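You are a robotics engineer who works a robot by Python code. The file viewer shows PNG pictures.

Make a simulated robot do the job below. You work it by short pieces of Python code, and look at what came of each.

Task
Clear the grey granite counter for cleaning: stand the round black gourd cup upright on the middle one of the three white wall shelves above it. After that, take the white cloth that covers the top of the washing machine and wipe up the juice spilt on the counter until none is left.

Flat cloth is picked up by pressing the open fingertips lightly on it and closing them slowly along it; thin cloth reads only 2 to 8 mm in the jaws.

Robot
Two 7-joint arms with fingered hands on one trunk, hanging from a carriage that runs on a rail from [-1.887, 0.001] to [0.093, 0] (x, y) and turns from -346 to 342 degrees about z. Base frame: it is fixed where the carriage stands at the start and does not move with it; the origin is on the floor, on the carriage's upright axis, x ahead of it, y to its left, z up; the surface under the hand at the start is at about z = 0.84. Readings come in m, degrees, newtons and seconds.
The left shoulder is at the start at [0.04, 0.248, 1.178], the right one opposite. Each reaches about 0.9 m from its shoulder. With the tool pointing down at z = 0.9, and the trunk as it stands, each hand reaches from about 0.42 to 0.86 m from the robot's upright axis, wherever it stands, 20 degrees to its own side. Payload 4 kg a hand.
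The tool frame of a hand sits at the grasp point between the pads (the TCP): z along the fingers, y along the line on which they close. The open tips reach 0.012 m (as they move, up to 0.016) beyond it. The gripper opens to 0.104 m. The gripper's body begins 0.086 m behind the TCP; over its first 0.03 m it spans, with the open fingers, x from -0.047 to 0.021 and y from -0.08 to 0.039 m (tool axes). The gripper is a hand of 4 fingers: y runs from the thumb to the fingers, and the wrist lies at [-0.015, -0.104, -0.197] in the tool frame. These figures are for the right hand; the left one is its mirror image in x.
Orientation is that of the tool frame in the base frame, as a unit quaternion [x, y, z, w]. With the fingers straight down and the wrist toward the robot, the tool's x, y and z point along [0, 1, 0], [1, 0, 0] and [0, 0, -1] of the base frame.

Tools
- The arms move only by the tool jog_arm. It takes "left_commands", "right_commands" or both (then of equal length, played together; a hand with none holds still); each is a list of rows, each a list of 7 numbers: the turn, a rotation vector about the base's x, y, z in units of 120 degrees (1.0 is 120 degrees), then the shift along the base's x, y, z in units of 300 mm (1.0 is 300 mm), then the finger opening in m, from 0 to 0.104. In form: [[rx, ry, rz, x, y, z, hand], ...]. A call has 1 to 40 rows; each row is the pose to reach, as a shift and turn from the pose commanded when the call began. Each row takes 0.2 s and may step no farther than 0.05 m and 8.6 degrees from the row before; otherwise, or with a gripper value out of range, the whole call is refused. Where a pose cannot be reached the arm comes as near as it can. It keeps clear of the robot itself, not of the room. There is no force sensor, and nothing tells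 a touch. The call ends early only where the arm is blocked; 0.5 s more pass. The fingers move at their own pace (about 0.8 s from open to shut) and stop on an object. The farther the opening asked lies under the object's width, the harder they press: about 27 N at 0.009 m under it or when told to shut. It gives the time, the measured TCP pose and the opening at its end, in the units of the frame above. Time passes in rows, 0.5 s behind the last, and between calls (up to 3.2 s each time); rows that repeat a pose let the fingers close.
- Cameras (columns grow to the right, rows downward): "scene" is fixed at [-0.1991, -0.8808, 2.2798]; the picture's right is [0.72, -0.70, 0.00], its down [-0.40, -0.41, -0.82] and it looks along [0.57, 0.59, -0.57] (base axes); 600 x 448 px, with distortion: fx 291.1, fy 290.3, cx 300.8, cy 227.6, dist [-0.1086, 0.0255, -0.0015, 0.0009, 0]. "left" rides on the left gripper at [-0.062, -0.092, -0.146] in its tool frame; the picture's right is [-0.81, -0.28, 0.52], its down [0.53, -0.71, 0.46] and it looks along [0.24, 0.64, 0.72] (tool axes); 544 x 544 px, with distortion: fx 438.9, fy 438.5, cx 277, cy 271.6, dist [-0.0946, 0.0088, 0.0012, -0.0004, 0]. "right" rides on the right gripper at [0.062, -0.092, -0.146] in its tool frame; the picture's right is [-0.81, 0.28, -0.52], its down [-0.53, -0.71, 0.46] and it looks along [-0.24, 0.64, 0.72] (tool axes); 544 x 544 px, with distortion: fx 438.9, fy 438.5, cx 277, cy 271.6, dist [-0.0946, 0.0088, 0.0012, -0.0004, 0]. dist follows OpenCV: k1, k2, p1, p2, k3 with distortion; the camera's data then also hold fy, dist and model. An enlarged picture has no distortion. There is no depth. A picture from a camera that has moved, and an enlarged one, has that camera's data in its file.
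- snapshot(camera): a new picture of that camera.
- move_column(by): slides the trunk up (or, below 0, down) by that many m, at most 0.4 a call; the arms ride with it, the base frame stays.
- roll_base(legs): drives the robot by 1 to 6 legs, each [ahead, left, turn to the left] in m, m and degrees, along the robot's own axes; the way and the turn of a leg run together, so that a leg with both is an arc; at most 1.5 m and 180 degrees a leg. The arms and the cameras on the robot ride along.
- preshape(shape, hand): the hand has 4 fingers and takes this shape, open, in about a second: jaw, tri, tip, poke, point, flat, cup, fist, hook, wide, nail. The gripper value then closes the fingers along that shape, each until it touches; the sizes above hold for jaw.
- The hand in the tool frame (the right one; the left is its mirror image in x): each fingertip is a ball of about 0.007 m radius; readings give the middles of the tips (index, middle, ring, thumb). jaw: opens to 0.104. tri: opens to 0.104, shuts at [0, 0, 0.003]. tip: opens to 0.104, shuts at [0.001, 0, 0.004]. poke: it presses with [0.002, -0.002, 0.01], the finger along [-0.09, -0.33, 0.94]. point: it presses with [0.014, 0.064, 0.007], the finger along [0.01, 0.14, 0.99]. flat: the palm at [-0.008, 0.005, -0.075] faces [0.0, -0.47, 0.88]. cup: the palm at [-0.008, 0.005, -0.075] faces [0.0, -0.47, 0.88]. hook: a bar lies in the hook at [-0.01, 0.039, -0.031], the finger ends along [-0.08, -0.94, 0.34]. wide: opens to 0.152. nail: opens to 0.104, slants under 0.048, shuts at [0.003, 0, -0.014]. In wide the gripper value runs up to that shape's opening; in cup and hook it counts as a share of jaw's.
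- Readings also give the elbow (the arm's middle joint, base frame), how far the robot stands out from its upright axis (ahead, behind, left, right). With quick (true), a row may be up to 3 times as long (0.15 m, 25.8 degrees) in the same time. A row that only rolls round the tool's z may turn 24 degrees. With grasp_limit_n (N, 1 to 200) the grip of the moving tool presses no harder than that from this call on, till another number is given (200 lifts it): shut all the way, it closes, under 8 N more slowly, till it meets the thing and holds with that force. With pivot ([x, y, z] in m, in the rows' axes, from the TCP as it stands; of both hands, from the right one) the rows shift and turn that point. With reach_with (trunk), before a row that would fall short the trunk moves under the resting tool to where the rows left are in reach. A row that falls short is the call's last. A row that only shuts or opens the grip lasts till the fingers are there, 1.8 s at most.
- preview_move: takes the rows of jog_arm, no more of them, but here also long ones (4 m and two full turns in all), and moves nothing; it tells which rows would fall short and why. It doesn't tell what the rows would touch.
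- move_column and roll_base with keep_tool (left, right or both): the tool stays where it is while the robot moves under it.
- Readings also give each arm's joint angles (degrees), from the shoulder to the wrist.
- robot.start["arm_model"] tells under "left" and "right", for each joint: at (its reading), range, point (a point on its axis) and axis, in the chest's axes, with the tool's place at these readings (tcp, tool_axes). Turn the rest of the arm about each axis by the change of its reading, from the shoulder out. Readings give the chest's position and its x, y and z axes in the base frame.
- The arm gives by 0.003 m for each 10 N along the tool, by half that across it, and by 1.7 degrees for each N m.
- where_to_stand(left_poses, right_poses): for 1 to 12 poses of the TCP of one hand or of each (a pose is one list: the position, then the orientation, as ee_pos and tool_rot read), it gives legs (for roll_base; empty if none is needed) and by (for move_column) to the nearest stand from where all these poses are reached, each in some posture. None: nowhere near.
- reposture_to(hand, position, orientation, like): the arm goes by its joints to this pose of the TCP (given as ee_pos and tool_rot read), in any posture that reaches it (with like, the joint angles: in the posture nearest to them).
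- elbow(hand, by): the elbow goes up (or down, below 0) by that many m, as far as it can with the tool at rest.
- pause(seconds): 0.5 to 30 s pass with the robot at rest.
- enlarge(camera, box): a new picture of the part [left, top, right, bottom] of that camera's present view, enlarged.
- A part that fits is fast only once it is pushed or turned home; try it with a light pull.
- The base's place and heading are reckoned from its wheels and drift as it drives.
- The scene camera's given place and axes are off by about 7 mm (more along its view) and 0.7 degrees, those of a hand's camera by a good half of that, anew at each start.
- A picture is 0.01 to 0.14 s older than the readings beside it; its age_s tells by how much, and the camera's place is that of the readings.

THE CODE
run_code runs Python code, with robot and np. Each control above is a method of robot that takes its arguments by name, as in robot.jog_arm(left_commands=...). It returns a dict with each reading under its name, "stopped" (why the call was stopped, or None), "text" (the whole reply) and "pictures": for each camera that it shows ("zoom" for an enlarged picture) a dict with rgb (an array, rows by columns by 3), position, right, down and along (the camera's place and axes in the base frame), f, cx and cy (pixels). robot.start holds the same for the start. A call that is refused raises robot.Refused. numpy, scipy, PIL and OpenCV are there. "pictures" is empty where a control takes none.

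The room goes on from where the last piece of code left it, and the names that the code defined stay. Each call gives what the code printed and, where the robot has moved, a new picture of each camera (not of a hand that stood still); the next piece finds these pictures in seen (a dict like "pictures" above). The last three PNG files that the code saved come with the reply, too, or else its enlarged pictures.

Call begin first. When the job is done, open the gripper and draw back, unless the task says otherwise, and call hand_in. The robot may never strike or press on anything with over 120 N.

Request:
begin()

```text
The code runs in /workdir/runs/start0.
t: 0.0
left_ee_pos: [0.543, 0.1809, 0.9806]
left_tool_rot: [0.706, 0.708, 0.001, 0.0]
left_opening: 0.1036
left_shape: jaw
left_fingertips: [[-0.0059, 0.0574, 0.0031], [0.0105, 0.0595, 0.0036], [0.0278, 0.0607, -0.0006], [-0.0001, -0.0593, 0.0016]]
left_joint angles: [29.7, 9.1, -13.4, 118.0, 7.5, -108.6, 16.9]
left_elbow: [0.2254, 0.2929, 0.9119]
right_ee_pos: [0.5389, -0.2326, 0.9808]
right_tool_rot: [0.707, 0.707, 0.0, 0.0]
right_opening: 0.1034
right_shape: jaw
right_fingertips: [[0.0066, 0.0582, 0.002], [-0.0102, 0.0588, 0.0035], [-0.028, 0.0597, 0.0009], [0.0002, -0.0587, 0.0017]]
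right_joint angles: [28.6, 19.0, -10.1, 119.5, 17.7, -106.6, 18.5]
right_elbow: [0.2128, -0.3475, 0.926]
trunk travel left (down, up): [-0.3, 0.463]
robot x, y, heading: [0.0011, -0.0038, 0.2]
stands out: [0.619, 0.094, 0.354, 0.417]
chest position: [-0.0001, 0.0003, 1.1776]
chest axes: [[1.0, 0.0, 0.0], [0.0, 1.0, 0.0], [0.0, 0.0, 1.0]]
at 0 s; pictures: scene, right, left
```

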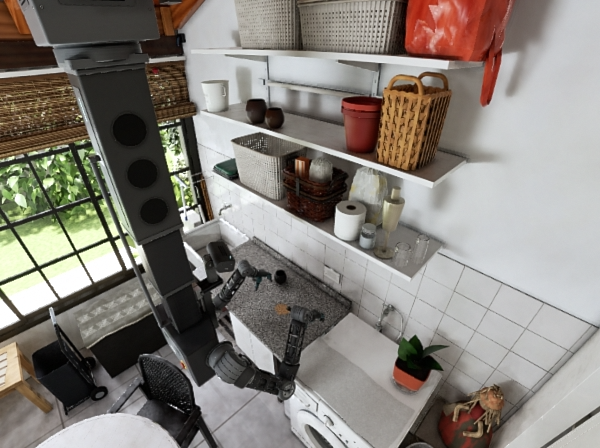

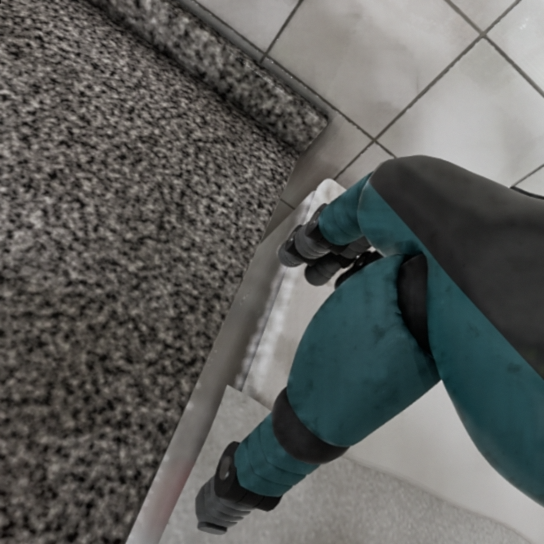

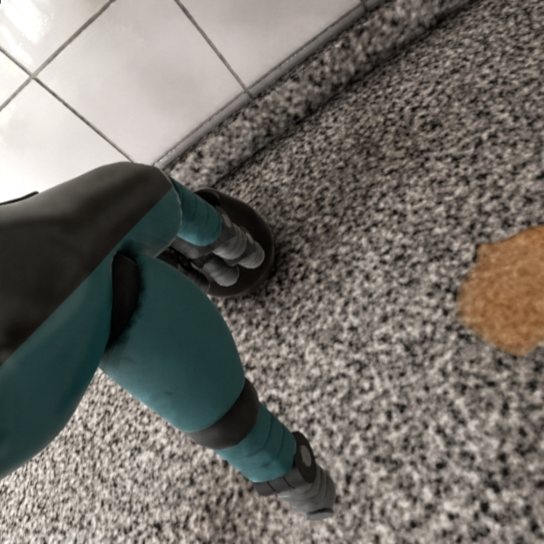

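```python
import json
print({k:v for k,v in robot.start.items() if k not in('pictures','text')})
for c,p in robot.start['pictures'].items():
    print(c,{k:v for k,v in p.items() if k!='rgb'})
from PIL import Image
def zoom(cam,box,name):
    r=robot.enlarge(camera=cam,box=box)
    p=r['pictures']['zoom']
    Image.fromarray(p['rgb']).save(name)
    print(name,p['rgb'].shape,{k:v for k,v in p.items() if k!='rgb'})
    return p
z1=zoom('scene',[210,220,370,380],'z1.png')
z2=zoom('scene',[180,30,400,230],'z2.png')
z3=zoom('scene',[280,290,460,448],'z3.png')
```

```text
{'stopped': None, 't': 0.0, 'left_ee_pos': [0.543, 0.1809, 0.9806], 'left_tool_rot': [0.706, 0.708, 0.001, 0.0], 'left_opening': 0.1036, 'left_shape': 'jaw', 'left_fingertips': [[-0.0059, 0.0574, 0.0031], [0.0105, 0.0595, 0.0036], [0.0278, 0.0607, -0.0006], [-0.0001, -0.0593, 0.0016]], 'left_joint angles': [29.7, 9.1, -13.4, 118.0, 7.5, -108.6, 16.9], 'left_elbow': [0.2254, 0.2929, 0.9119], 'right_ee_pos': [0.5389, -0.2326, 0.9808], 'right_tool_rot': [0.707, 0.707, 0.0, 0.0], 'right_opening': 0.1034, 'right_shape': 'jaw', 'right_fingertips': [[0.0066, 0.0582, 0.002], [-0.0102, 0.0588, 0.0035], [-0.028, 0.0597, 0.0009], [0.0002, -0.0587, 0.0017]], 'right_joint angles': [28.6, 19.0, -10.1, 119.5, 17.7, -106.6, 18.5], 'right_elbow': [0.2128, -0.3475, 0.926], 'trunk travel left (down, up)': [-0.3, 0.463], 'robot x, y, heading': [0.0011, -0.0038, 0.2], 'stands out': [0.619, 0.094, 0.354, 0.417], 'chest position': [-0.0001, 0.0003, 1.1776], 'chest axes': [[1.0, 0.0, 0.0], [0.0, 1.0, 0.0], [0.0, 0.0, 1.0]], 'arm_model': {'left': {'at': [29.75, 9.13, -13.36, 117.96, 7.51, -108.58, 16.92], 'range': [[-66.0, 170.0], [-23.0, 147.0], [-147.0, 147.0], [2.0, 144.0], [-164.0, 164.0], [-115.0, 115.0], [-172.0, 172.0]], 'point':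 [[0.04, 0.1765, 0.0], [0.04, 0.2483, 0.0], [0.0877, 0.2637, -0.0834], [0.2255, 0.2928, -0.2643], [0.3112, 0.2628, -0.191], [0.4384, 0.1968, 0.0002], [0.4715, 0.1968, -0.0437]], 'axis': [[0.0, -1.0, 0.0], [0.8682, 0.0, 0.4962], [-0.4899, -0.1588, 0.8572], [-0.124, -0.9606, -0.2487], [-0.5325, 0.2759, -0.8002], [-0.2324, -0.9567, -0.1752], [-0.6018, -0.0001, 0.7987]], 'slides': [False, False, False, False, False, False, False], 'tcp': [0.5429, 0.1818, -0.197], 'tool_axes': [[-0.0001, 1.0, 0.0001], [1.0, 0.0001, -0.0001], [-0.0001, 0.0001, -1.0]]}, 'right': {'at': [28.6, 19.0, -10.12, 119.5, 17.72, -106.63, 18.54], 'range': [[-66.0, 170.0], [-23.0, 147.0], [-147.0, 147.0], [2.0, 144.0], [-164.0, 164.0], [-115.0, 115.0], [-172.0, 172.0]], 'point': [[0.04, -0.1765, 0.0], [0.04, -0.2483, 0.0], [0.0841, -0.28, -0.0808], [0.2143, -0.3488, -0.2564], [0.3022, -0.3207, -0.185], [0.4344, -0.2478, 0.0003], [0.4675, -0.2478, -0.0437]], 'axis': [[0.0, -1.0, 0.0], [-0.878, 0.0, -0.4787], [0.4527, -0.3255, -0.8301], [0.0009, -0.9308, 0.3655], [0.5532, 0.3049, 0.7752], [0.2543, -0.948, 0.1914], [0.6017, 0.0002, -0.7987]], 'slides': [False, False, False, False, False, False, False], 'tcp': [0.5388, -0.2328, -0.197], 'tool_axes': [[-0.0004, 1.0, -0.0001], [1.0, 0.0004, -0.0001], [-0.0001, -0.0001, -1.0]]}}}
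scene {'position': array([-0.1991, -0.8808,  2.2798]), 'right': array([ 0.7151, -0.699 ,  0.    ]), 'down': array([-0.3985, -0.4077, -0.8216]), 'along': array([ 0.5743,  0.5875, -0.5701]), 'f': 291.1, 'cx': 300.8, 'cy': 227.6, 'fy': 290.3, 'dist': array([-0.1086,  0.0255, -0.0015,  0.0009,  0.    ]), 'model': 'radial', 'age_s': 0.022}
right {'position': array([ 0.447 , -0.1711,  1.1279]), 'right': array([ 0.2749, -0.81  ,  0.5181]), 'down': array([-0.7136, -0.533 , -0.4547]), 'along': array([ 0.6444, -0.2447, -0.7245]), 'f': 438.9, 'cx': 277.0, 'cy': 271.6, 'fy': 438.5, 'dist': array([-0.0946,  0.0088,  0.0012, -0.0004,  0.    ]), 'model': 'radial', 'age_s': 0.046}
left {'position': array([0.4508, 0.1211, 1.1275]), 'right': array([-0.2738, -0.8106, -0.5178]), 'down': array([-0.7131,  0.5323, -0.4562]), 'along': array([ 0.6454,  0.2442, -0.7238]), 'f': 438.9, 'cx': 277.0, 'cy': 271.6, 'fy': 438.5, 'dist': array([-0.0946,  0.0088,  0.0012, -0.0004,  0.    ]), 'model': 'radial', 'age_s': 0.032}
z1.png (447, 600, 3) {'position': array([-0.1991, -0.8808,  2.2798]), 'right': array([ 0.7151, -0.699 ,  0.    ]), 'down': array([-0.3985, -0.4077, -0.8216]), 'along': array([ 0.5743,  0.5875, -0.5701]), 'f': 777.0, 'cx': 330.8, 'cy': 20.2, 'age_s': 0.022}
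z2.png (447, 600, 3) {'position': array([-0.1991, -0.8808,  2.2798]), 'right': array([ 0.7151, -0.699 ,  0.    ]), 'down': array([-0.3985, -0.4077, -0.8216]), 'along': array([ 0.5743,  0.5875, -0.5701]), 'f': 607.9, 'cx': 325.2, 'cy': 441.4, 'age_s': 0.022}
z3.png (447, 600, 3) {'position': array([-0.1991, -0.8808,  2.2798]), 'right': array([ 0.7151, -0.699 ,  0.    ]), 'down': array([-0.3985, -0.4077, -0.8216]), 'along': array([ 0.5743,  0.5875, -0.5701]), 'f': 723.8, 'cx': 111.2, 'cy': -156.8, 'age_s': 0.022}
at 0 s; pictures: z1.png, z2.png, z3.png
```

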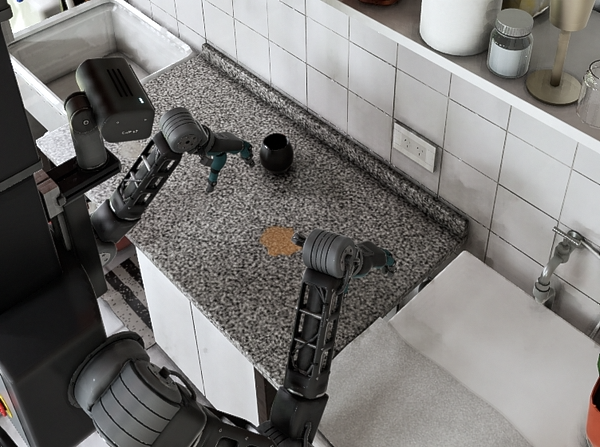

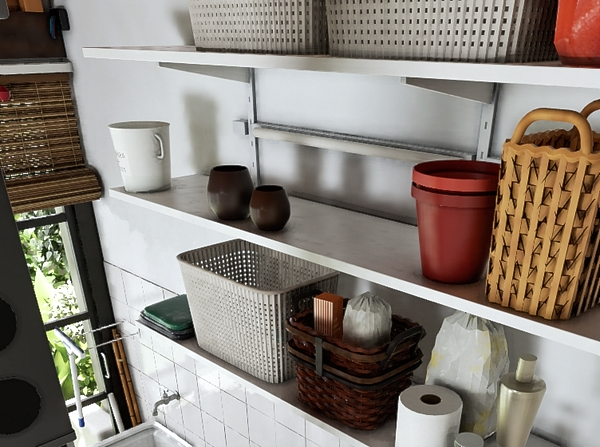

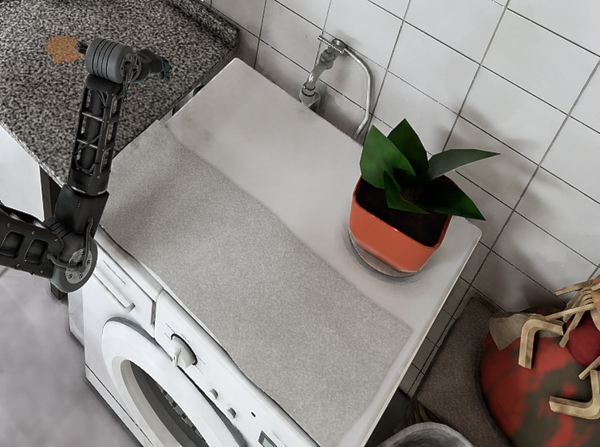

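```python
import cv2
from scipy.spatial.transform import Rotation as R
np.set_printoptions(precision=4,suppress=True)
def ray(p,u,v):
    f=p['f'];fy=p.get('fy',f)
    if 'dist' in p and p['dist'] is not None:
        K=np.array([[f,0,p['cx']],[0,fy,p['cy']],[0,0,1.]])
        x,y=cv2.undistortPointsIter(np.array([[[u,v]]],float),K,np.array(p['dist'],float),None,None,(cv2.TERM_CRITERIA_COUNT|cv2.TERM_CRITERIA_EPS,50,1e-9))[0,0]
    else:
        x=(u-p['cx'])/f;y=(v-p['cy'])/fy
    d=np.array(p['right'])*x+np.array(p['down'])*y+np.array(p['along'])
    return np.array(p['position'],float),d/np.linalg.norm(d)
def onplane(p,u,v,val,ax=2):
    o,d=ray(p,u,v); t=(val-o[ax])/d[ax]; return o+t*d
def proj(p,X):
    X=np.array(X,float)-p['position']
    x=X@p['right'];y=X@p['down'];z=X@p['along']
    x/=z;y/=z
    if 'dist' in p:
        k1,k2,p1,p2,k3=p['dist'];r2=x*x+y*y
        k=1+k1*r2+k2*r2*r2+k3*r2**3
        x,y=x*k+2*p1*x*y+p2*(r2+2*x*x),y*k+p1*(r2+2*y*y)+2*p2*x*y
    return np.array([p['f']*x+p['cx'],p.get('fy',p['f'])*y+p['cy']])
def tri(*obs):
    A=np.zeros((3,3));b=np.zeros(3);rs=[]
    for p,u,v in obs:
        o,d=ray(p,u,v);M=np.eye(3)-np.outer(d,d);A+=M;b+=M@o;rs.append((o,d,M))
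    X=np.linalg.solve(A,b)
    return X,[float(np.linalg.norm(M@(X-o))) for o,d,M in rs]
S0=robot.start['pictures']
print('juice',onplane(z1,280,240,.84),onplane(S0['left'],510,290,.84))
print('cup base',onplane(z1,278,168,.84))
print('counter corner back right',tri((z1,465,221),(S0['right'],327,117)))
print('washer corner',tri((z1,466,251),(S0['right'],329,180)))
print('cloth corner',tri((z1,381,318),(S0['right'],228,386)))
for uv in [(466,240),(205,53),(274,386),(130,235),(37,142)]: print(uv,onplane(z1,*uv,.84))
z4=zoom('scene',[262,255,302,295],'z4.png')
z5=zoom('scene',[230,80,330,150],'z5.png')
z6=zoom('left',[130,140,330,340],'z6.png')
```

```text
juice [0.5451 0.0483 0.84  ] [0.5812 0.0718 0.84  ]
cup base [0.6927 0.2241 0.84  ]
counter corner back right (array([ 0.8523, -0.2397,  0.9042]), [0.006130041338075788, 0.006130041338075783])
washer corner (array([ 0.814 , -0.2777,  0.8689]), [0.007183169578703911, 0.0071831695787039984])
cloth corner (array([ 0.5651, -0.2579,  0.8548]), [0.009815178081664593, 0.009815178081664412])
(466, 240) [ 0.8522 -0.2519  0.84  ]
(205, 53) [0.8525 0.7463 0.84  ]
(274, 386) [ 0.3041 -0.2087  0.84  ]
(130, 235) [0.3054 0.3029 0.84  ]
(37, 142) [0.2983 0.7424 0.84  ]
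z4.png (447, 600, 3) {'position': array([-0.1991, -0.8808,  2.2798]), 'right': array([ 0.7151, -0.699 ,  0.    ]), 'down': array([-0.3985, -0.4077, -0.8216]), 'along': array([ 0.5743,  0.5875, -0.5701]), 'f': 3196.0, 'cx': 508.1, 'cy': -302.7, 'age_s': 0.022}
z5.png (447, 600, 3) {'position': array([-0.1991, -0.8808,  2.2798]), 'right': array([ 0.7151, -0.699 ,  0.    ]), 'down': array([-0.3985, -0.4077, -0.8216]), 'along': array([ 0.5743,  0.5875, -0.5701]), 'f': 1691.5, 'cx': 425.9, 'cy': 895.1, 'age_s': 0.022}
z6.png (544, 544, 3) {'position': array([0.4508, 0.1211, 1.1275]), 'right': array([-0.2738, -0.8106, -0.5178]), 'down': array([-0.7131,  0.5323, -0.4562]), 'along': array([ 0.6454,  0.2442, -0.7238]), 'f': 1171.9, 'cx': 400.5, 'cy': 359.1, 'age_s': 0.032}
at 0 s; pictures: z4.png, z5.png, z6.png
```

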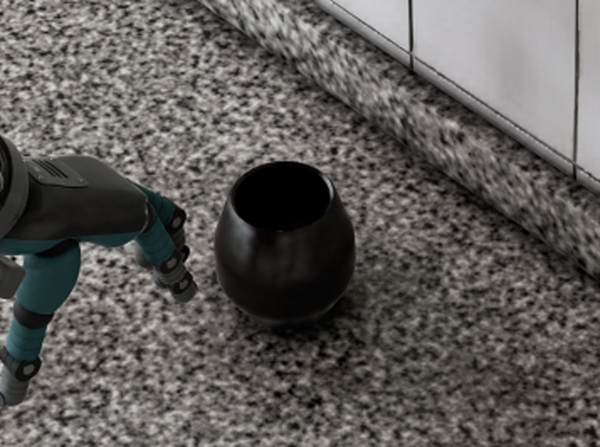

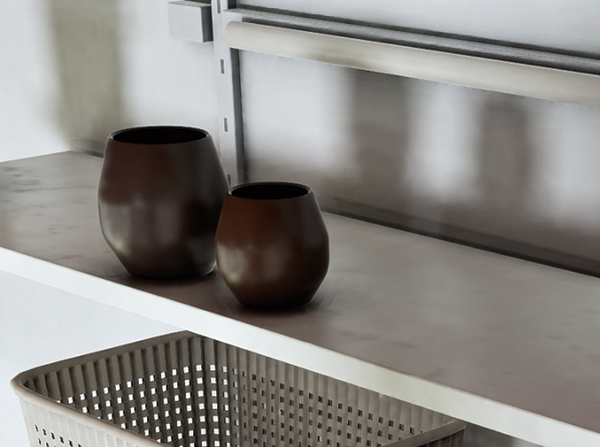

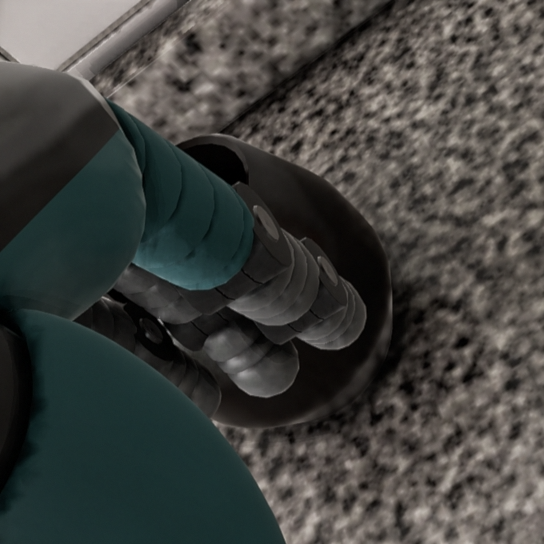

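```python
z7=zoom('scene',[380,130,500,290],'z7.png')
z8=zoom('scene',[380,20,520,120],'z8.png')
z9=zoom('scene',[0,150,300,448],'z9.png')
```

```text
z7.png (447, 600, 3) {'position': array([-0.1991, -0.8808,  2.2798]), 'right': array([ 0.7151, -0.699 ,  0.    ]), 'down': array([-0.3985, -0.4077, -0.8216]), 'along': array([ 0.5743,  0.5875, -0.5701]), 'f': 765.7, 'cx': -82.8, 'cy': 272.2, 'age_s': 0.022}
z8.png (447, 600, 3) {'position': array([-0.1991, -0.8808,  2.2798]), 'right': array([ 0.7151, -0.699 ,  0.    ]), 'down': array([-0.3985, -0.4077, -0.8216]), 'along': array([ 0.5743,  0.5875, -0.5701]), 'f': 1085.2, 'cx': -301.5, 'cy': 856.0, 'age_s': 0.022}
z9.png (447, 600, 3) {'position': array([-0.1991, -0.8808,  2.2798]), 'right': array([ 0.7151, -0.699 ,  0.    ]), 'down': array([-0.3985, -0.4077, -0.8216]), 'along': array([ 0.5743,  0.5875, -0.5701]), 'f': 384.2, 'cx': 455.8, 'cy': 113.6, 'age_s': 0.022}
at 0 s; pictures: z7.png, z8.png, z9.png
```

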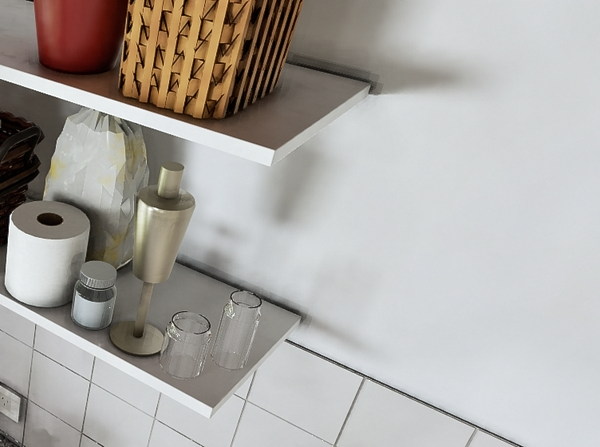

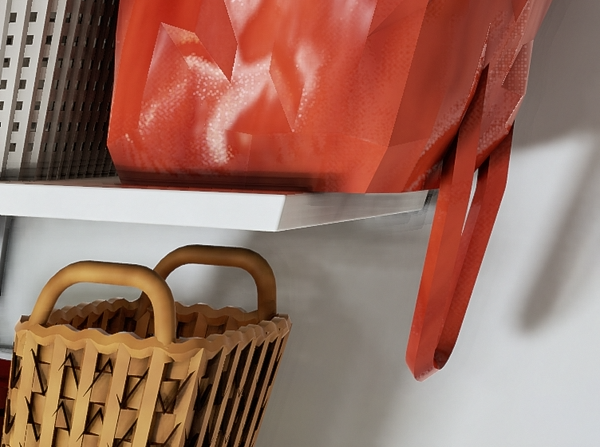

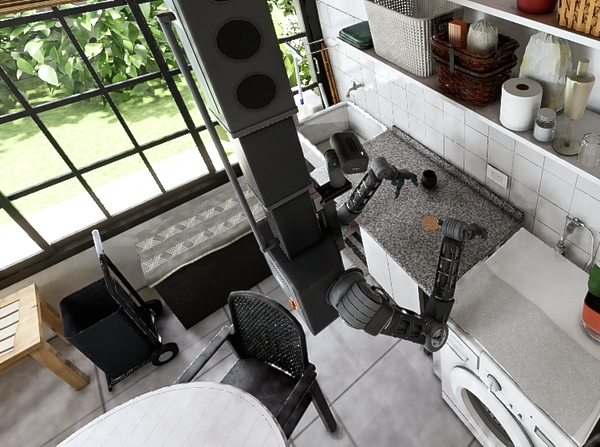

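```python
for W in (0.85,0.865,0.88):
    b=onplane(z7,370,84,W,0); f=onplane(z7,273,151,b[2])
    b2=onplane(z7,301,316,W,0); f2=onplane(z7,212,407,b2[2])
    b3=onplane(z8,428,191,W,0); f3=onplane(z8,284,195,b3[2])
    print(W,'mid',b,f,'low',b2,f2,'top',b3,f3)
    h=b[2]
    print('  brown cups',onplane(z2,231,215,h),onplane(z2,270,226,h),'red',onplane(z2,452,273,h),'front edge',onplane(z2,111,190,h),onplane(z2,350,264,h),onplane(z2,580,338,h))
```

```text
0.85 mid [ 0.85   -0.618   1.9271] [ 0.5781 -0.6185  1.9271] low [ 0.85   -0.6343  1.5683] [ 0.5768 -0.6353  1.5683] top [ 0.85   -0.5841  2.226 ] [ 0.73   -0.5265  2.226 ]
  brown cups [0.618  0.2511 1.9271] [0.6234 0.1248 1.9271] red [ 0.6596 -0.3097  1.9271] front edge [0.5468 0.6542 1.9271] [ 0.5694 -0.157   1.9271] [ 0.5728 -0.5826  1.9271]
0.865 mid [ 0.865  -0.6142  1.9221] [ 0.5892 -0.6148  1.9221] low [ 0.865  -0.6308  1.5582] [ 0.5879 -0.6318  1.5582] top [ 0.865  -0.5798  2.2252] [ 0.7432 -0.5214  2.2252]
  brown cups [0.6297 0.2673 1.9221] [0.6351 0.1392 1.9221] red [ 0.6718 -0.3015  1.9221] front edge [0.5575 0.6761 1.9221] [ 0.5804 -0.1466  1.9221] [ 0.5838 -0.5783  1.9221]
0.88 mid [ 0.88   -0.6105  1.917 ] [ 0.6003 -0.611   1.917 ] low [ 0.88   -0.6272  1.548 ] [ 0.599  -0.6283  1.548 ] top [ 0.88   -0.5756  2.2245] [ 0.7565 -0.5164  2.2245]
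  brown cups [0.6414 0.2835 1.917 ] [0.6469 0.1536 1.917 ] red [ 0.6841 -0.2933  1.917 ] front edge [0.5682 0.6981 1.917 ] [ 0.5913 -0.1363  1.917 ] [ 0.5948 -0.5741  1.917 ]
at 0 s; pictures: none, as the robot has not moved
```

```python
ST=dict(robot.start)
def upd(r):
    global ST
    for k,v in r.items():
        if k not in('pictures','text'): ST[k]=v
    if r.get('stopped'): print('STOPPED:',r['stopped'])
    return r
def pose(h): return np.array(ST[h+'_ee_pos']),R.from_quat(ST[h+'_tool_rot'])
GR={'left':0.104,'right':0.104}
def status(hs=('left','right')):
    for h in hs:
        print(h,np.array(ST[h+'_ee_pos']),ST[h+'_tool_rot'],'open',ST[h+'_opening'],'q',ST[h+'_joint angles'],'elb',ST[h+'_elbow'])
    print('t',ST['t'],'chest',ST['chest position'],'base',ST['robot x, y, heading'],'travel',ST['trunk travel left (down, up)'])
def mkrows(h,wps,step=0.03,ang=6,start=None):
    p0,R0=start if start is not None else pose(h)
    rows=[];pp,Rp=p0,R0;g=GR[h]
    for w in wps:
        p=np.array(w[0],float) if w[0] is not None else pp
        Rt=w[1] if len(w)>1 and w[1] is not None else Rp
        g=w[2] if len(w)>2 and w[2] is not None else g
        rv=(Rt*Rp.inv()).as_rotvec()
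        n=max(1,int(np.ceil(max(np.linalg.norm(p-pp)/step,np.degrees(np.linalg.norm(rv))/ang))))
        for i in range(1,n+1):
            s=i/n
            Ri=R.from_rotvec(rv*s)*Rp
            rows.append([float(a) for a in list(np.degrees((Ri*R0.inv()).as_rotvec())/120)+list((pp+(p-pp)*s-p0)/0.3)+[g]])
        pp,Rp=p,Rt
    return rows
def go(h,wps,step=0.03,ang=6,start=None,**kw):
    rows=mkrows(h,wps,step,ang,start)
    r=upd(robot.jog_arm(**{h+'_commands':rows},**kw)); GR[h]=rows[-1][6]
    return r
def prev(h,wps,step=0.045,ang=8):
    r=robot.preview_move(**{h+'_commands':mkrows(h,wps,step,ang)}); print(r['text']); return r
def sideR(yaw,pitch,h='left'):
    if h=='left': M=np.array([[0,0,-1],[0,1,0],[1,0,0]],float).T
    else: M=np.array([[0,0,1],[0,-1,0],[1,0,0]],float).T
    return R.from_euler('z',yaw,degrees=True)*R.from_euler('y',pitch,degrees=True)*R.from_matrix(M)
def snap(c,name=None):
    p=robot.snapshot(camera=c)['pictures'][c]
    if name: Image.fromarray(p['rgb']).save(name)
    return p
r=upd(robot.move_column(by=0.15)); status()
Rg=sideR(-35,25)
print(Rg.as_matrix())
cup0=np.array([0.69,0.222,0.885])
prev('left',[(cup0-0.16*Rg.as_matrix()[:,2]+[0,0,0.06],Rg),(cup0,Rg)])
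for yaw,pit in[(-35,25),(-50,25),(-20,25),(-35,15)]:
    q=sideR(yaw,pit).as_quat()
    print(yaw,pit,robot.where_to_stand(left_poses=[[0.68,-0.06,1.97,*map(float,q)],[0.50,-0.02,2.0,*map(float,q)]])['text'])
```

```text
left [0.544  0.1818 1.1313] [0.706, 0.708, 0.001, 0.0] open 0.1036 q [29.9, 9.1, -13.4, 117.9, 7.5, -108.7, 16.9] elb [0.2268, 0.2912, 1.0628]
right [ 0.5385 -0.2335  1.131 ] [0.707, 0.707, 0.0, 0.0] open 0.1034 q [28.7, 18.9, -10.1, 119.4, 17.7, -106.7, 18.5] elb [0.2149, -0.3501, 1.0735]
t 2.4 chest [0.0004, -0.0001, 1.3274] base [0.0011, -0.0038, 0.2] travel [-0.45, 0.313]
[[-0.3462  0.5736  0.7424]
 [ 0.2424  0.8192 -0.5198]
 [-0.9063  0.     -0.4226]]
every row is in reach
left fingertips at the last pose, as now bent (base frame): [[0.727, 0.266, 0.889], [0.722, 0.271, 0.873], [0.714, 0.278, 0.859], [0.656, 0.173, 0.884]]
-35 25 legs: [[0.0897, 0.0, 0.0], [0.0, 0.0, -30.0]]
by: 0.3
-50 25 legs: [[0.0897, 0.0, 0.0], [0.0, 0.0, -15.0]]
by: 0.3
-20 25 legs: [[0.0, 0.0, -60.0]]
by: 0.3
-35 15 legs: [[0.0, 0.0, -30.0]]
by: 0.3
at 2 s; pictures: scene, right, left
```

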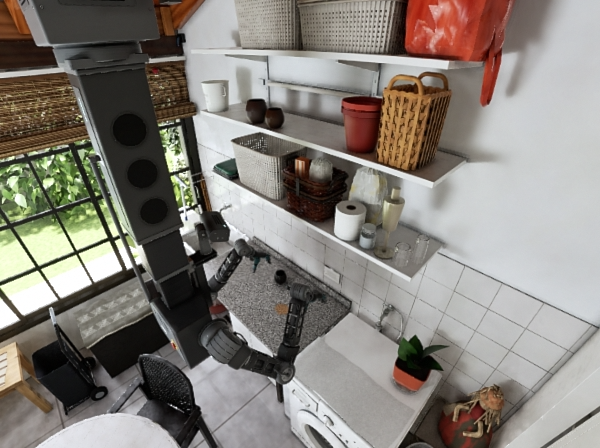

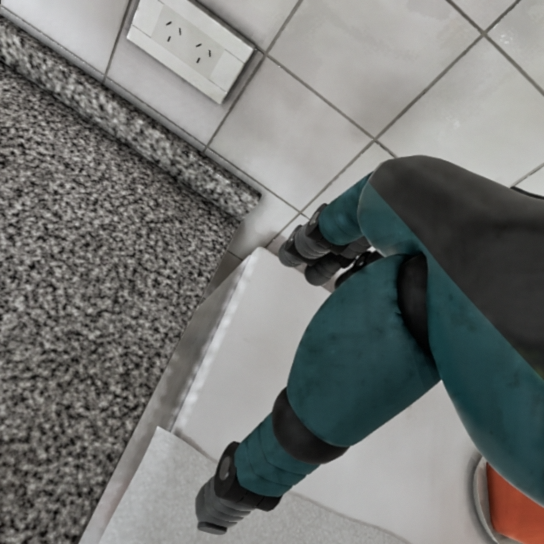

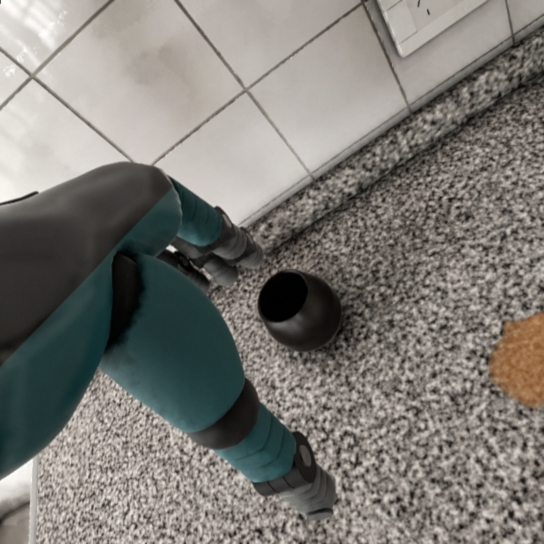

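```python
S1=dict(seen)
zc1=zoom('left',[230,240,370,380],'zc1.png')
go('left',[(cup0-0.17*Rg.as_matrix()[:,2]+[0,0,0.05],Rg)]); status(['left'])
Lp=snap('left')
print(proj(Lp,cup0))
```

```text
zc1.png (544, 544, 3) {'position': array([0.4509, 0.1206, 1.2772]), 'right': array([-0.2769, -0.8097, -0.5174]), 'down': array([-0.7135,  0.5339, -0.4538]), 'along': array([ 0.6437,  0.2435, -0.7255]), 'f': 1689.3, 'cx': 182.1, 'cy': 122.5, 'age_s': 0.022}
left [0.5639 0.3101 1.0069] [0.254, 0.804, -0.162, 0.513] open 0.1036 q [-11.8, 10.9, 7.6, 116.3, 8.1, -35.1, 78.9] elb [0.0053, 0.3163, 1.0082]
t 5.7 chest [0.0007, -0.0012, 1.327] base [0.0011, -0.0038, 0.2] travel [-0.45, 0.313]
[360.0217 461.4025]
at 6 s; pictures: scene, left, zc1.png
```

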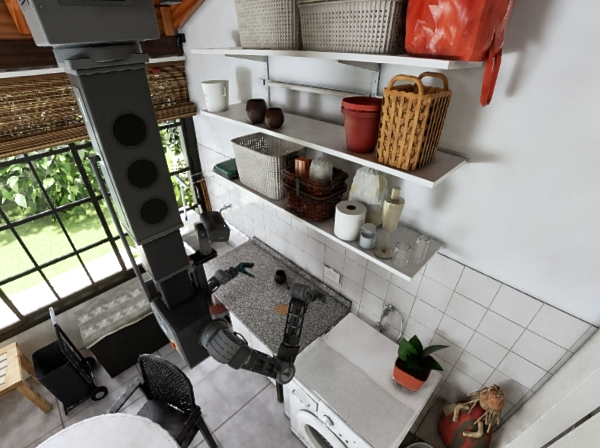

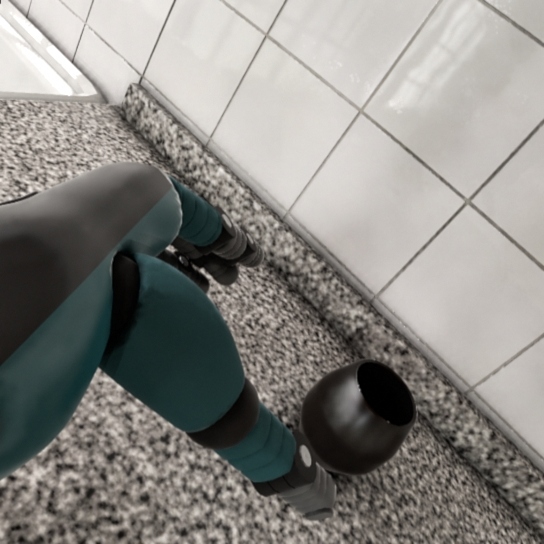

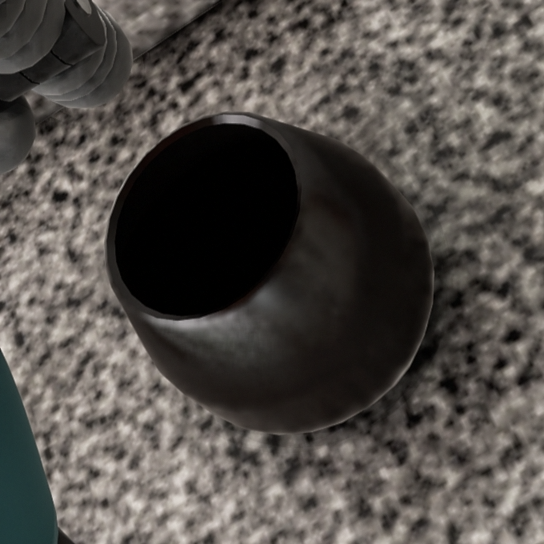

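```python
zc2=zoom('left',[285,345,435,495],'zc2.png')
def match_tri(p1,p2,mask1=None):
    s=cv2.SIFT_create(4000)
    g1=cv2.cvtColor(p1['rgb'],cv2.COLOR_RGB2GRAY);g2=cv2.cvtColor(p2['rgb'],cv2.COLOR_RGB2GRAY)
    k1,d1=s.detectAndCompute(g1,mask1);k2,d2=s.detectAndCompute(g2,None)
    m=cv2.BFMatcher().knnMatch(d1,d2,k=2)
    out=[]
    for a,b in m:
        if a.distance<0.75*b.distance:
            u1=k1[a.queryIdx].pt;u2=k2[a.trainIdx].pt
            if np.hypot(u1[0]-u2[0],u1[1]-u2[1])<3: continue
            X,e=tri((p1,*u1),(p2,*u2))
            if e[0]<0.004: out.append([*X,e[0],*u1])
    return np.array(out)
for a,b in[(S0['left'],S1['left']),(S1['left'],Lp),(S0['right'],S1['right'])]:
    o=match_tri(a,b)
    if len(o):
        c=o[(o[:,0]<0.8)&(o[:,1]>-0.22)]
        print(len(o),len(c),np.percentile(c[:,2],[10,25,50,75,90]) if len(c) else None,np.median(o[:,3]))
print('rim',tri((zc1,207,220),(Lp,386,393)))
print('rim scene',tri((zc1,207,220),(z4,283,196)))
print('wall pts',tri((S1['left'],246,91),(Lp,468,201)),tri((S1['left'],314,179),(Lp,373,298)))
print('wall pts',tri((S0['left'],35,76),(Lp,468,201)),tri((S0['left'],252,95),(S1['left'],314,179)))
```

```text
zc2.png (544, 544, 3) {'position': array([0.4219, 0.2973, 1.1239]), 'right': array([ 0.5042, -0.6919,  0.5166]), 'down': array([-0.2533, -0.6905, -0.6776]), 'along': array([ 0.8255,  0.2108, -0.5234]), 'f': 1507.9, 'cx': -23.9, 'cy': -253.1, 'age_s': 0.022}
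1892 1586 [0.8384 0.8406 0.8419 0.8438 0.8472] 0.0003434955582197396
267 171 [0.8312 0.832  0.8349 0.8365 0.8384] 0.0013427747337252445
1846 1251 [0.8312 0.8335 0.8349 0.8355 0.836 ] 0.0006300973567172445
rim (array([0.7311, 0.243 , 0.9203]), [0.0010883702183564288, 0.0010883702183564548])
rim scene (array([0.7068, 0.2344, 0.9323]), [0.012768454158752756, 0.012768454158752586])
wall pts (array([0.9801, 0.2346, 1.0174]), [0.07259329601023144, 0.07259329601023157]) (array([0.9654, 0.2343, 0.844 ]), [0.07414693538698579, 0.07414693538698582])
wall pts (array([0.9015, 0.3047, 1.0445]), [0.0005435633009198666, 0.0005435633009195846]) (array([0.8909, 0.1552, 0.8935]), [0.0004309851343462126, 0.0004309851343461715])
at 6 s; pictures: zc2.png
```

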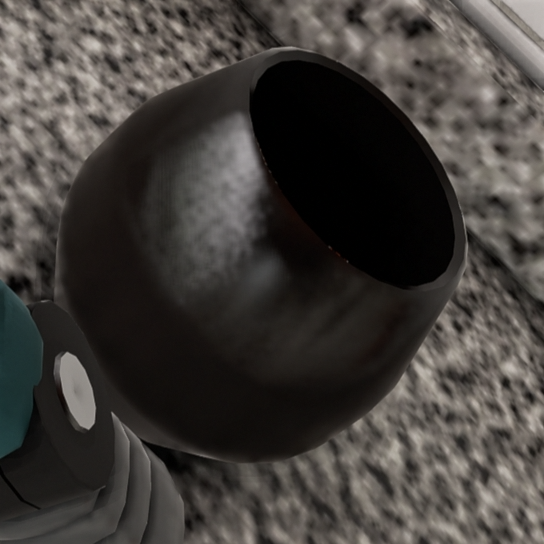

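```python
def overlay(p,curves,name=None):
    im=p['rgb'].copy()
    for c in curves:
        pts=np.array([proj(p,X) for X in c])
        cv2.polylines(im,[np.round(pts*16).astype(np.int32)],False,(0,255,0),1,cv2.LINE_AA,4)
    if name: Image.fromarray(im).save(name)
    return im
def circ(c,r,z): return [[c[0]+r*np.cos(a),c[1]+r*np.sin(a),z] for a in np.linspace(0,2*np.pi,60)]
X,e=tri((zc1,207,220),(zc2,353,174));print(X,e)
c=X
cs=[circ(c,0.0285,X[2]),circ(c,0.043,0.874),circ(c,0.025,0.838)]
Image.fromarray(np.hstack([overlay(zc1,cs),overlay(zc2,cs)])).save('o1.png')
```

```text
[0.7314 0.243  0.9193] [0.0016364091150304783, 0.0016364091150306505]
at 6 s; pictures: o1.png
```

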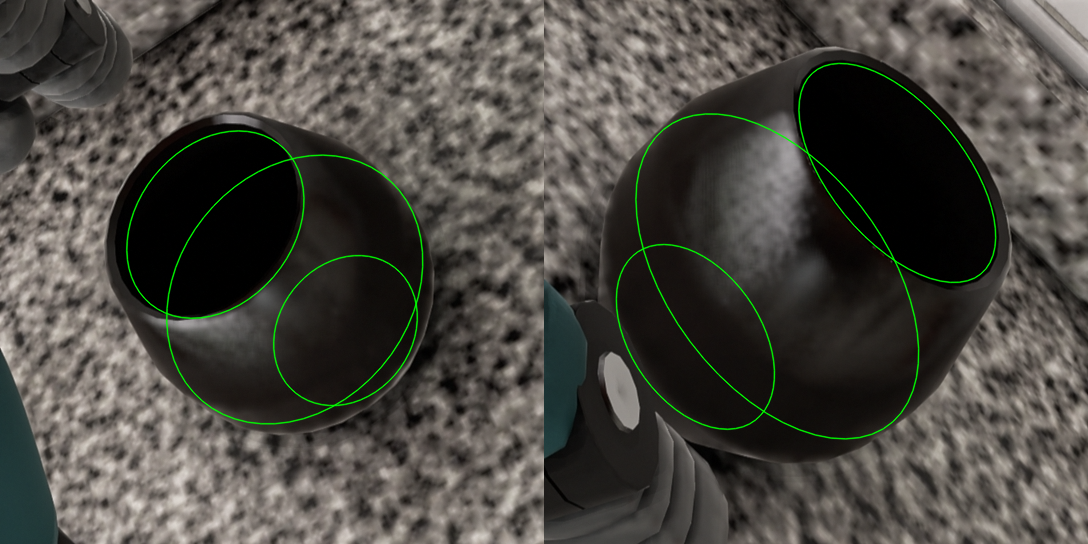

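```python
sil1=[(238,112),(290,124),(345,146),(383,174),(415,212),(432,255),(434,295),(420,345),(396,384),(350,418),(295,434),(245,428),(200,404),(160,369),(130,320),(107,265),(109,215),(135,165),(185,126)]
sil2=[(280,47),(220,68),(148,101),(86,160),(63,210),(56,260),(150,443),(200,458),(260,463),(310,452),(370,414),(403,374),(435,318),(462,275),(467,240)]
sil3=[(215,250),(218,228),(229,197),(340,197),(351,225),(356,252),(348,285),(325,313),(285,324),(245,313),(222,285)]
def env(p,sil,c,zs):
    rr=[]
    for u,v in sil:
        o,d=ray(p,u,v)
        P=o+np.outer((zs-o[2])/d[2],d)
        rr.append(np.linalg.norm(P[:,:2]-c[:2],axis=1))
    return np.min(rr,0)
zs=np.arange(0.83,0.925,0.005)
c1=onplane(zc1,207,220,0.92);c2=onplane(zc2,353,174,0.92);c3=onplane(z4,283,196,0.92)
print(c1,c2,c3)
print(np.c_[zs,env(zc1,sil1,c1,zs),env(zc2,sil2,c2,zs),env(z4,sil3,c3,zs)])
```

```text
[0.7324 0.244  0.92  ] [0.7279 0.2424 0.92  ] [0.7001 0.2352 0.92  ]
[[0.83   0.024  0.0227 0.0193]
 [0.835  0.0271 0.0256 0.0242]
 [0.84   0.0303 0.0292 0.029 ]
 [0.845  0.0333 0.0327 0.0339]
 [0.85   0.0363 0.0353 0.0383]
 [0.855  0.0393 0.0385 0.0396]
 [0.86   0.0419 0.0402 0.0416]
 [0.865  0.0432 0.0422 0.0434]
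 [0.87   0.044  0.0427 0.0431]
 [0.875  0.0436 0.0441 0.0434]
 [0.88   0.0436 0.0432 0.0428]
 [0.885  0.0434 0.0427 0.0415]
 [0.89   0.0424 0.0418 0.0408]
 [0.895  0.0418 0.0402 0.0407]
 [0.9    0.0402 0.0398 0.0389]
 [0.905  0.0383 0.0372 0.0368]
 [0.91   0.0367 0.035  0.0353]
 [0.915  0.0356 0.0342 0.0337]
 [0.92   0.0336 0.0324 0.0329]
 [0.925  0.0298 0.0288 0.0328]]
at 6 s; pictures: none, as the robot has not moved
```

```python
from scipy.optimize import least_squares
AM=robot.start['arm_model']
def fk(h,q,chest,heading):
    m=AM[h];T=np.eye(4);pts=[]
    for i in range(7):
        a=np.array(m['axis'][i]);a/=np.linalg.norm(a);p=np.array(m['point'][i])
        pts.append(T[:3,:3]@p+T[:3,3])
        Ri=R.from_rotvec(a*np.radians(q[i]-m['at'][i])).as_matrix()
        Ti=np.eye(4);Ti[:3,:3]=Ri;Ti[:3,3]=p-Ri@p
        T=T@Ti
    C=R.from_euler('z',heading,degrees=True).as_matrix()
    tcp=C@(T[:3,:3]@np.array(m['tcp'])+T[:3,3])+chest
    Rt=C@T[:3,:3]@np.array(m['tool_axes']).T
    return tcp,R.from_matrix(Rt),np.array(pts)@C.T+chest
def ik(h,p,Rt,chest,heading,q0):
    rg=np.array(AM[h]['range'])
    def f(q):
        a,b,_=fk(h,q,np.array(chest),heading)
        return np.r_[(a-p)*1000,np.degrees((b*Rt.inv()).as_rotvec())*5,(q-q0)*0.003]
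    s=least_squares(f,np.clip(q0,rg[:,0]+3,rg[:,1]-3),bounds=(rg[:,0]+2,rg[:,1]-2))
    return s.x,np.linalg.norm(s.fun[:6]),fk(h,s.x,np.array(chest),heading)[2]
print(fk('left',ST['left_joint angles'],np.array(ST['chest position']),0)[0],ST['left_ee_pos'])
q0=np.array([100,10,0,60,0,-70,80.])
for hd in(-15,-30,-45):
  for yaw,pit in[(-35,20),(-50,20),(-65,20)]:
    q,e,pts=ik('left',np.array([0.70,-0.05,1.98]),sideR(yaw,pit),[0.09,0,1.635],hd,q0)
    print(hd,yaw,pit,np.round(q),round(e,1),'elb',pts[3],'wr',pts[5])
```

```text
[0.5636 0.3102 1.0051] [0.5639, 0.3101, 1.0069]
-15 -35 20 [  97.   -8.  -18.   81.  -19. -110.   97.] 0.0 elb [0.4816 0.0936 1.7015] wr [ 0.4841 -0.0264  2.0333]
-15 -50 20 [  94.   -6.  -11.   85.   -5. -107.   90.] 0.0 elb [0.4904 0.1081 1.6896] wr [0.4975 0.0287 2.0333]
-15 -65 20 [  93.   -4.   -5.   85.    9. -103.   83.] 0.0 elb [0.4966 0.1219 1.6843] wr [0.5248 0.0784 2.0333]
-30 -35 20 [  93.   -7.   -5.   92.  -41. -113.   78.] 0.0 elb [ 0.5034 -0.0031  1.6818] wr [ 0.4841 -0.0264  2.0333]
-30 -50 20 [  93.   -6.    2.   96.  -27. -113.   72.] 0.0 elb [0.5098 0.0055 1.6814] wr [0.4975 0.0287 2.0333]
-30 -65 20 [  94.   17.   -9.   96.   16. -113.   88.] 0.0 elb [0.5615 0.1176 1.6846] wr [0.5248 0.0784 2.0333]
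-45 -35 20 [  94.   -2.    3.  102.  -55. -113.   63.] 0.0 elb [ 0.5157 -0.0858  1.6869] wr [ 0.4841 -0.0264  2.0333]
-45 -50 20 [  97.   -5.   13.  105.  -47. -113.   53.] 0.0 elb [ 0.5023 -0.094   1.7025] wr [0.4975 0.0287 2.0333]
-45 -65 20 [ 103.  -11.   27.  104.  -43. -113.   40.] 0.0 elb [ 0.4756 -0.104   1.7353] wr [0.5248 0.0784 2.0333]
at 6 s; pictures: none, as the robot has not moved
```

```python
upd(robot.preshape(shape='wide',hand='left')); GR['left']=0.135
Rg=sideR(-35,18)
cup=np.array([0.730,0.243,0.879])
ah=np.array([np.cos(np.radians(-35)),np.sin(np.radians(-35)),0])
go('left',[(cup-0.11*ah+[0,0,0.03],Rg,0.135)],step=0.02); status(['left']); print(ST['left_fingertips'])
Lp2=snap('left')
cs=[circ(cup,0.033,0.92),circ(cup,0.0435,0.873),circ(cup,0.025,0.838)]
_=overlay(Lp2,cs,'o1.png')
zz=zoom('scene',[220,235,320,315],'z4.png')
```

```text
left [0.6387 0.3083 0.9085] [0.244, 0.771, -0.178, 0.561] open 0.1344 q [0.4, 11.2, 1.7, 85.3, 8.1, -10.3, 82.2] elb [0.0692, 0.3123, 1.0113]
t 8.5 chest [0.0007, -0.0009, 1.3269] base [0.0011, -0.0038, 0.2] travel [-0.45, 0.313]
[[-0.0057, 0.0747, -0.0076], [0.0109, 0.0749, -0.0065], [0.0283, 0.0751, -0.0096], [0.0005, -0.0747, -0.0068]]
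z4.png (447, 600, 3) {'position': array([-0.1991, -0.8808,  2.2798]), 'right': array([ 0.7151, -0.699 ,  0.    ]), 'down': array([-0.3985, -0.4077, -0.8216]), 'along': array([ 0.5743,  0.5875, -0.5701]), 'f': 1585.5, 'cx': 471.8, 'cy': -40.6, 'age_s': 0.023}
at 9 s; pictures: scene, left, o1.png, z4.png
```

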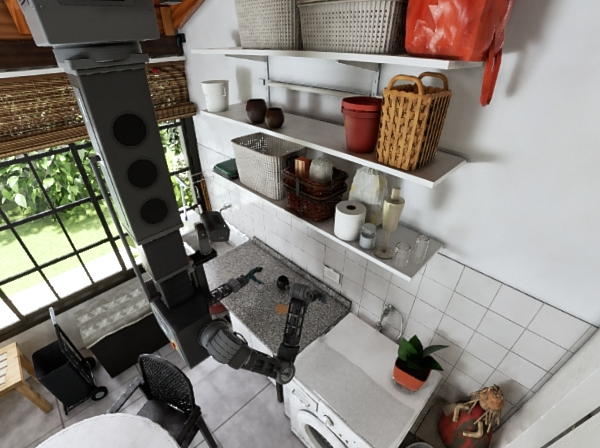

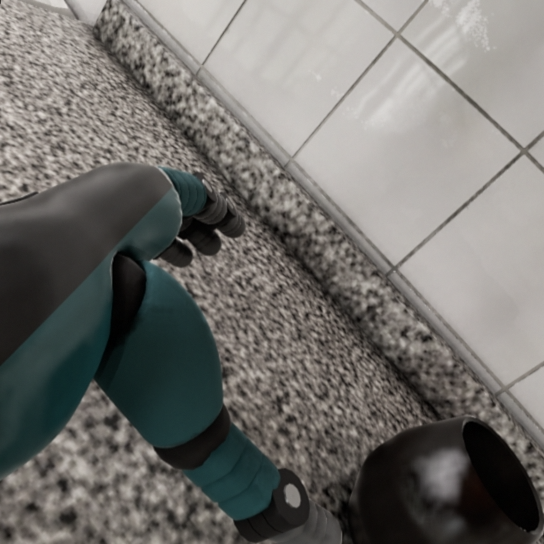

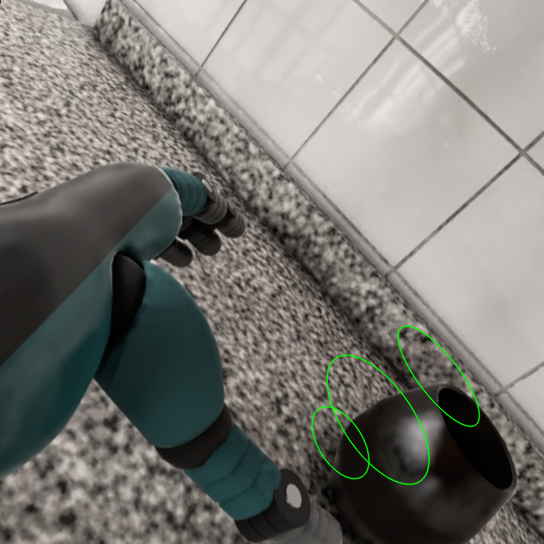

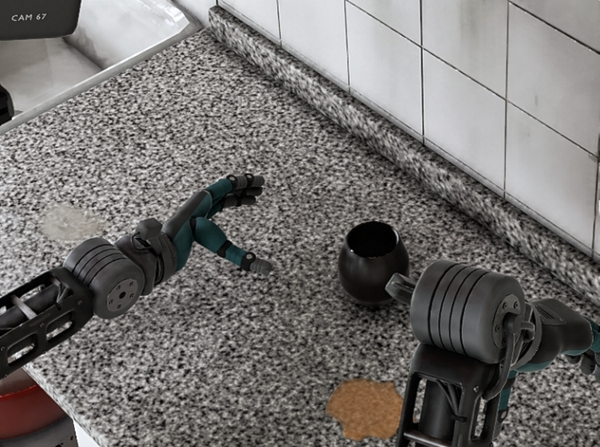

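```python
a=seen['left']
upd(robot.pause(seconds=2))
b=snap('left')
Image.fromarray(np.hstack([overlay(a,cs),overlay(b,cs)])).save('o1.png')
zz2=zoom('scene',[220,235,320,315],'z4.png')
zz3=zoom('scene',[262,262,312,302],'z5.png')
print(onplane(zz,373,238,.92),onplane(z4,283,196,.92))
```

```text
z4.png (447, 600, 3) {'position': array([-0.1991, -0.8808,  2.2798]), 'right': array([ 0.7151, -0.699 ,  0.    ]), 'down': array([-0.3985, -0.4077, -0.8216]), 'along': array([ 0.5743,  0.5875, -0.5701]), 'f': 1585.5, 'cx': 471.8, 'cy': -40.6, 'age_s': 0.023}
z5.png (447, 600, 3) {'position': array([-0.1991, -0.8808,  2.2798]), 'right': array([ 0.7151, -0.699 ,  0.    ]), 'down': array([-0.3985, -0.4077, -0.8216]), 'along': array([ 0.5743,  0.5875, -0.5701]), 'f': 3181.6, 'cx': 452.5, 'cy': -377.7, 'age_s': 0.023}
[0.6758 0.1839 0.92  ] [0.7001 0.2352 0.92  ]
at 11 s; pictures: scene, o1.png, z4.png, z5.png
```

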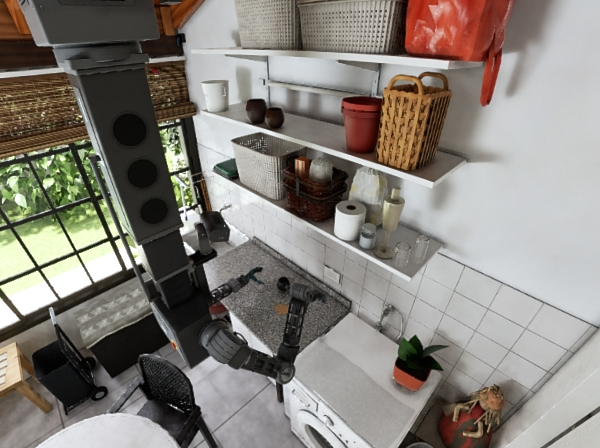

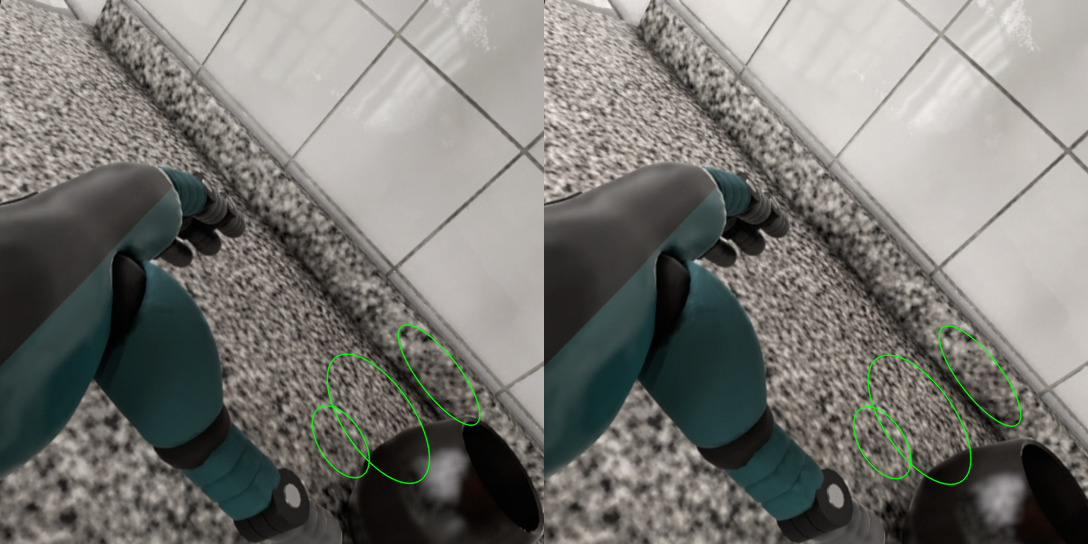

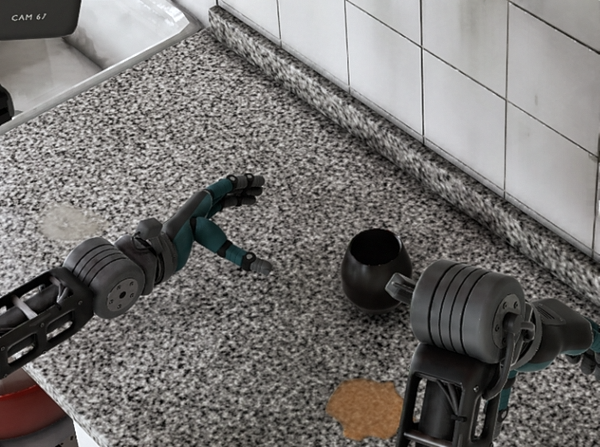

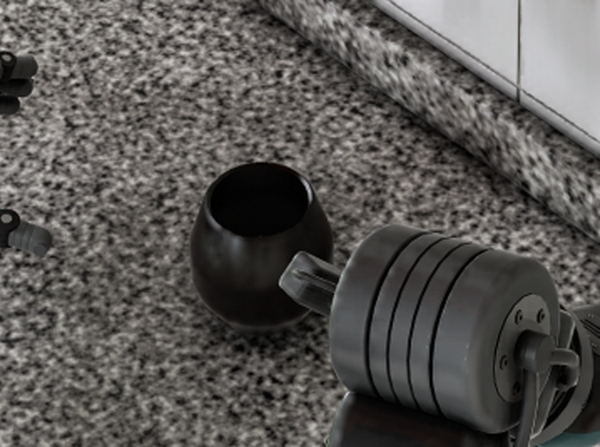

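```python
c_s=onplane(zz3,259,199,.92); off=np.array([0.730,0.243,0.92])-onplane(z4,283,196,.92)
cup=c_s+off; cup[2]=0.879; print(cup)
go('left',[(cup-0.15*ah+[0,0,0.05],Rg,0.135)],step=0.02); status(['left'])
Lp3=snap('left')
cs=[circ(cup,0.033,0.92),circ(cup,0.0435,0.873),circ(cup,0.025,0.838)]
_=overlay(Lp3,cs,'o1.png')
zz4=zoom('scene',[262,262,312,302],'z5.png')
```

```text
[0.6981 0.1787 0.879 ]
left [0.5748 0.2633 0.9293] [0.244, 0.771, -0.178, 0.56] open 0.1343 q [-11.4, 3.3, 3.8, 101.6, 3.4, -14.8, 79.6] elb [0.0045, 0.2684, 1.0064]
t 12.0 chest [0.0009, -0.0011, 1.3269] base [0.0011, -0.0038, 0.2] travel [-0.45, 0.313]
z5.png (447, 600, 3) {'position': array([-0.1991, -0.8808,  2.2798]), 'right': array([ 0.7151, -0.699 ,  0.    ]), 'down': array([-0.3985, -0.4077, -0.8216]), 'along': array([ 0.5743,  0.5875, -0.5701]), 'f': 3181.6, 'cx': 452.5, 'cy': -377.7, 'age_s': 0.034}
at 12 s; pictures: scene, left, o1.png, z5.png
```

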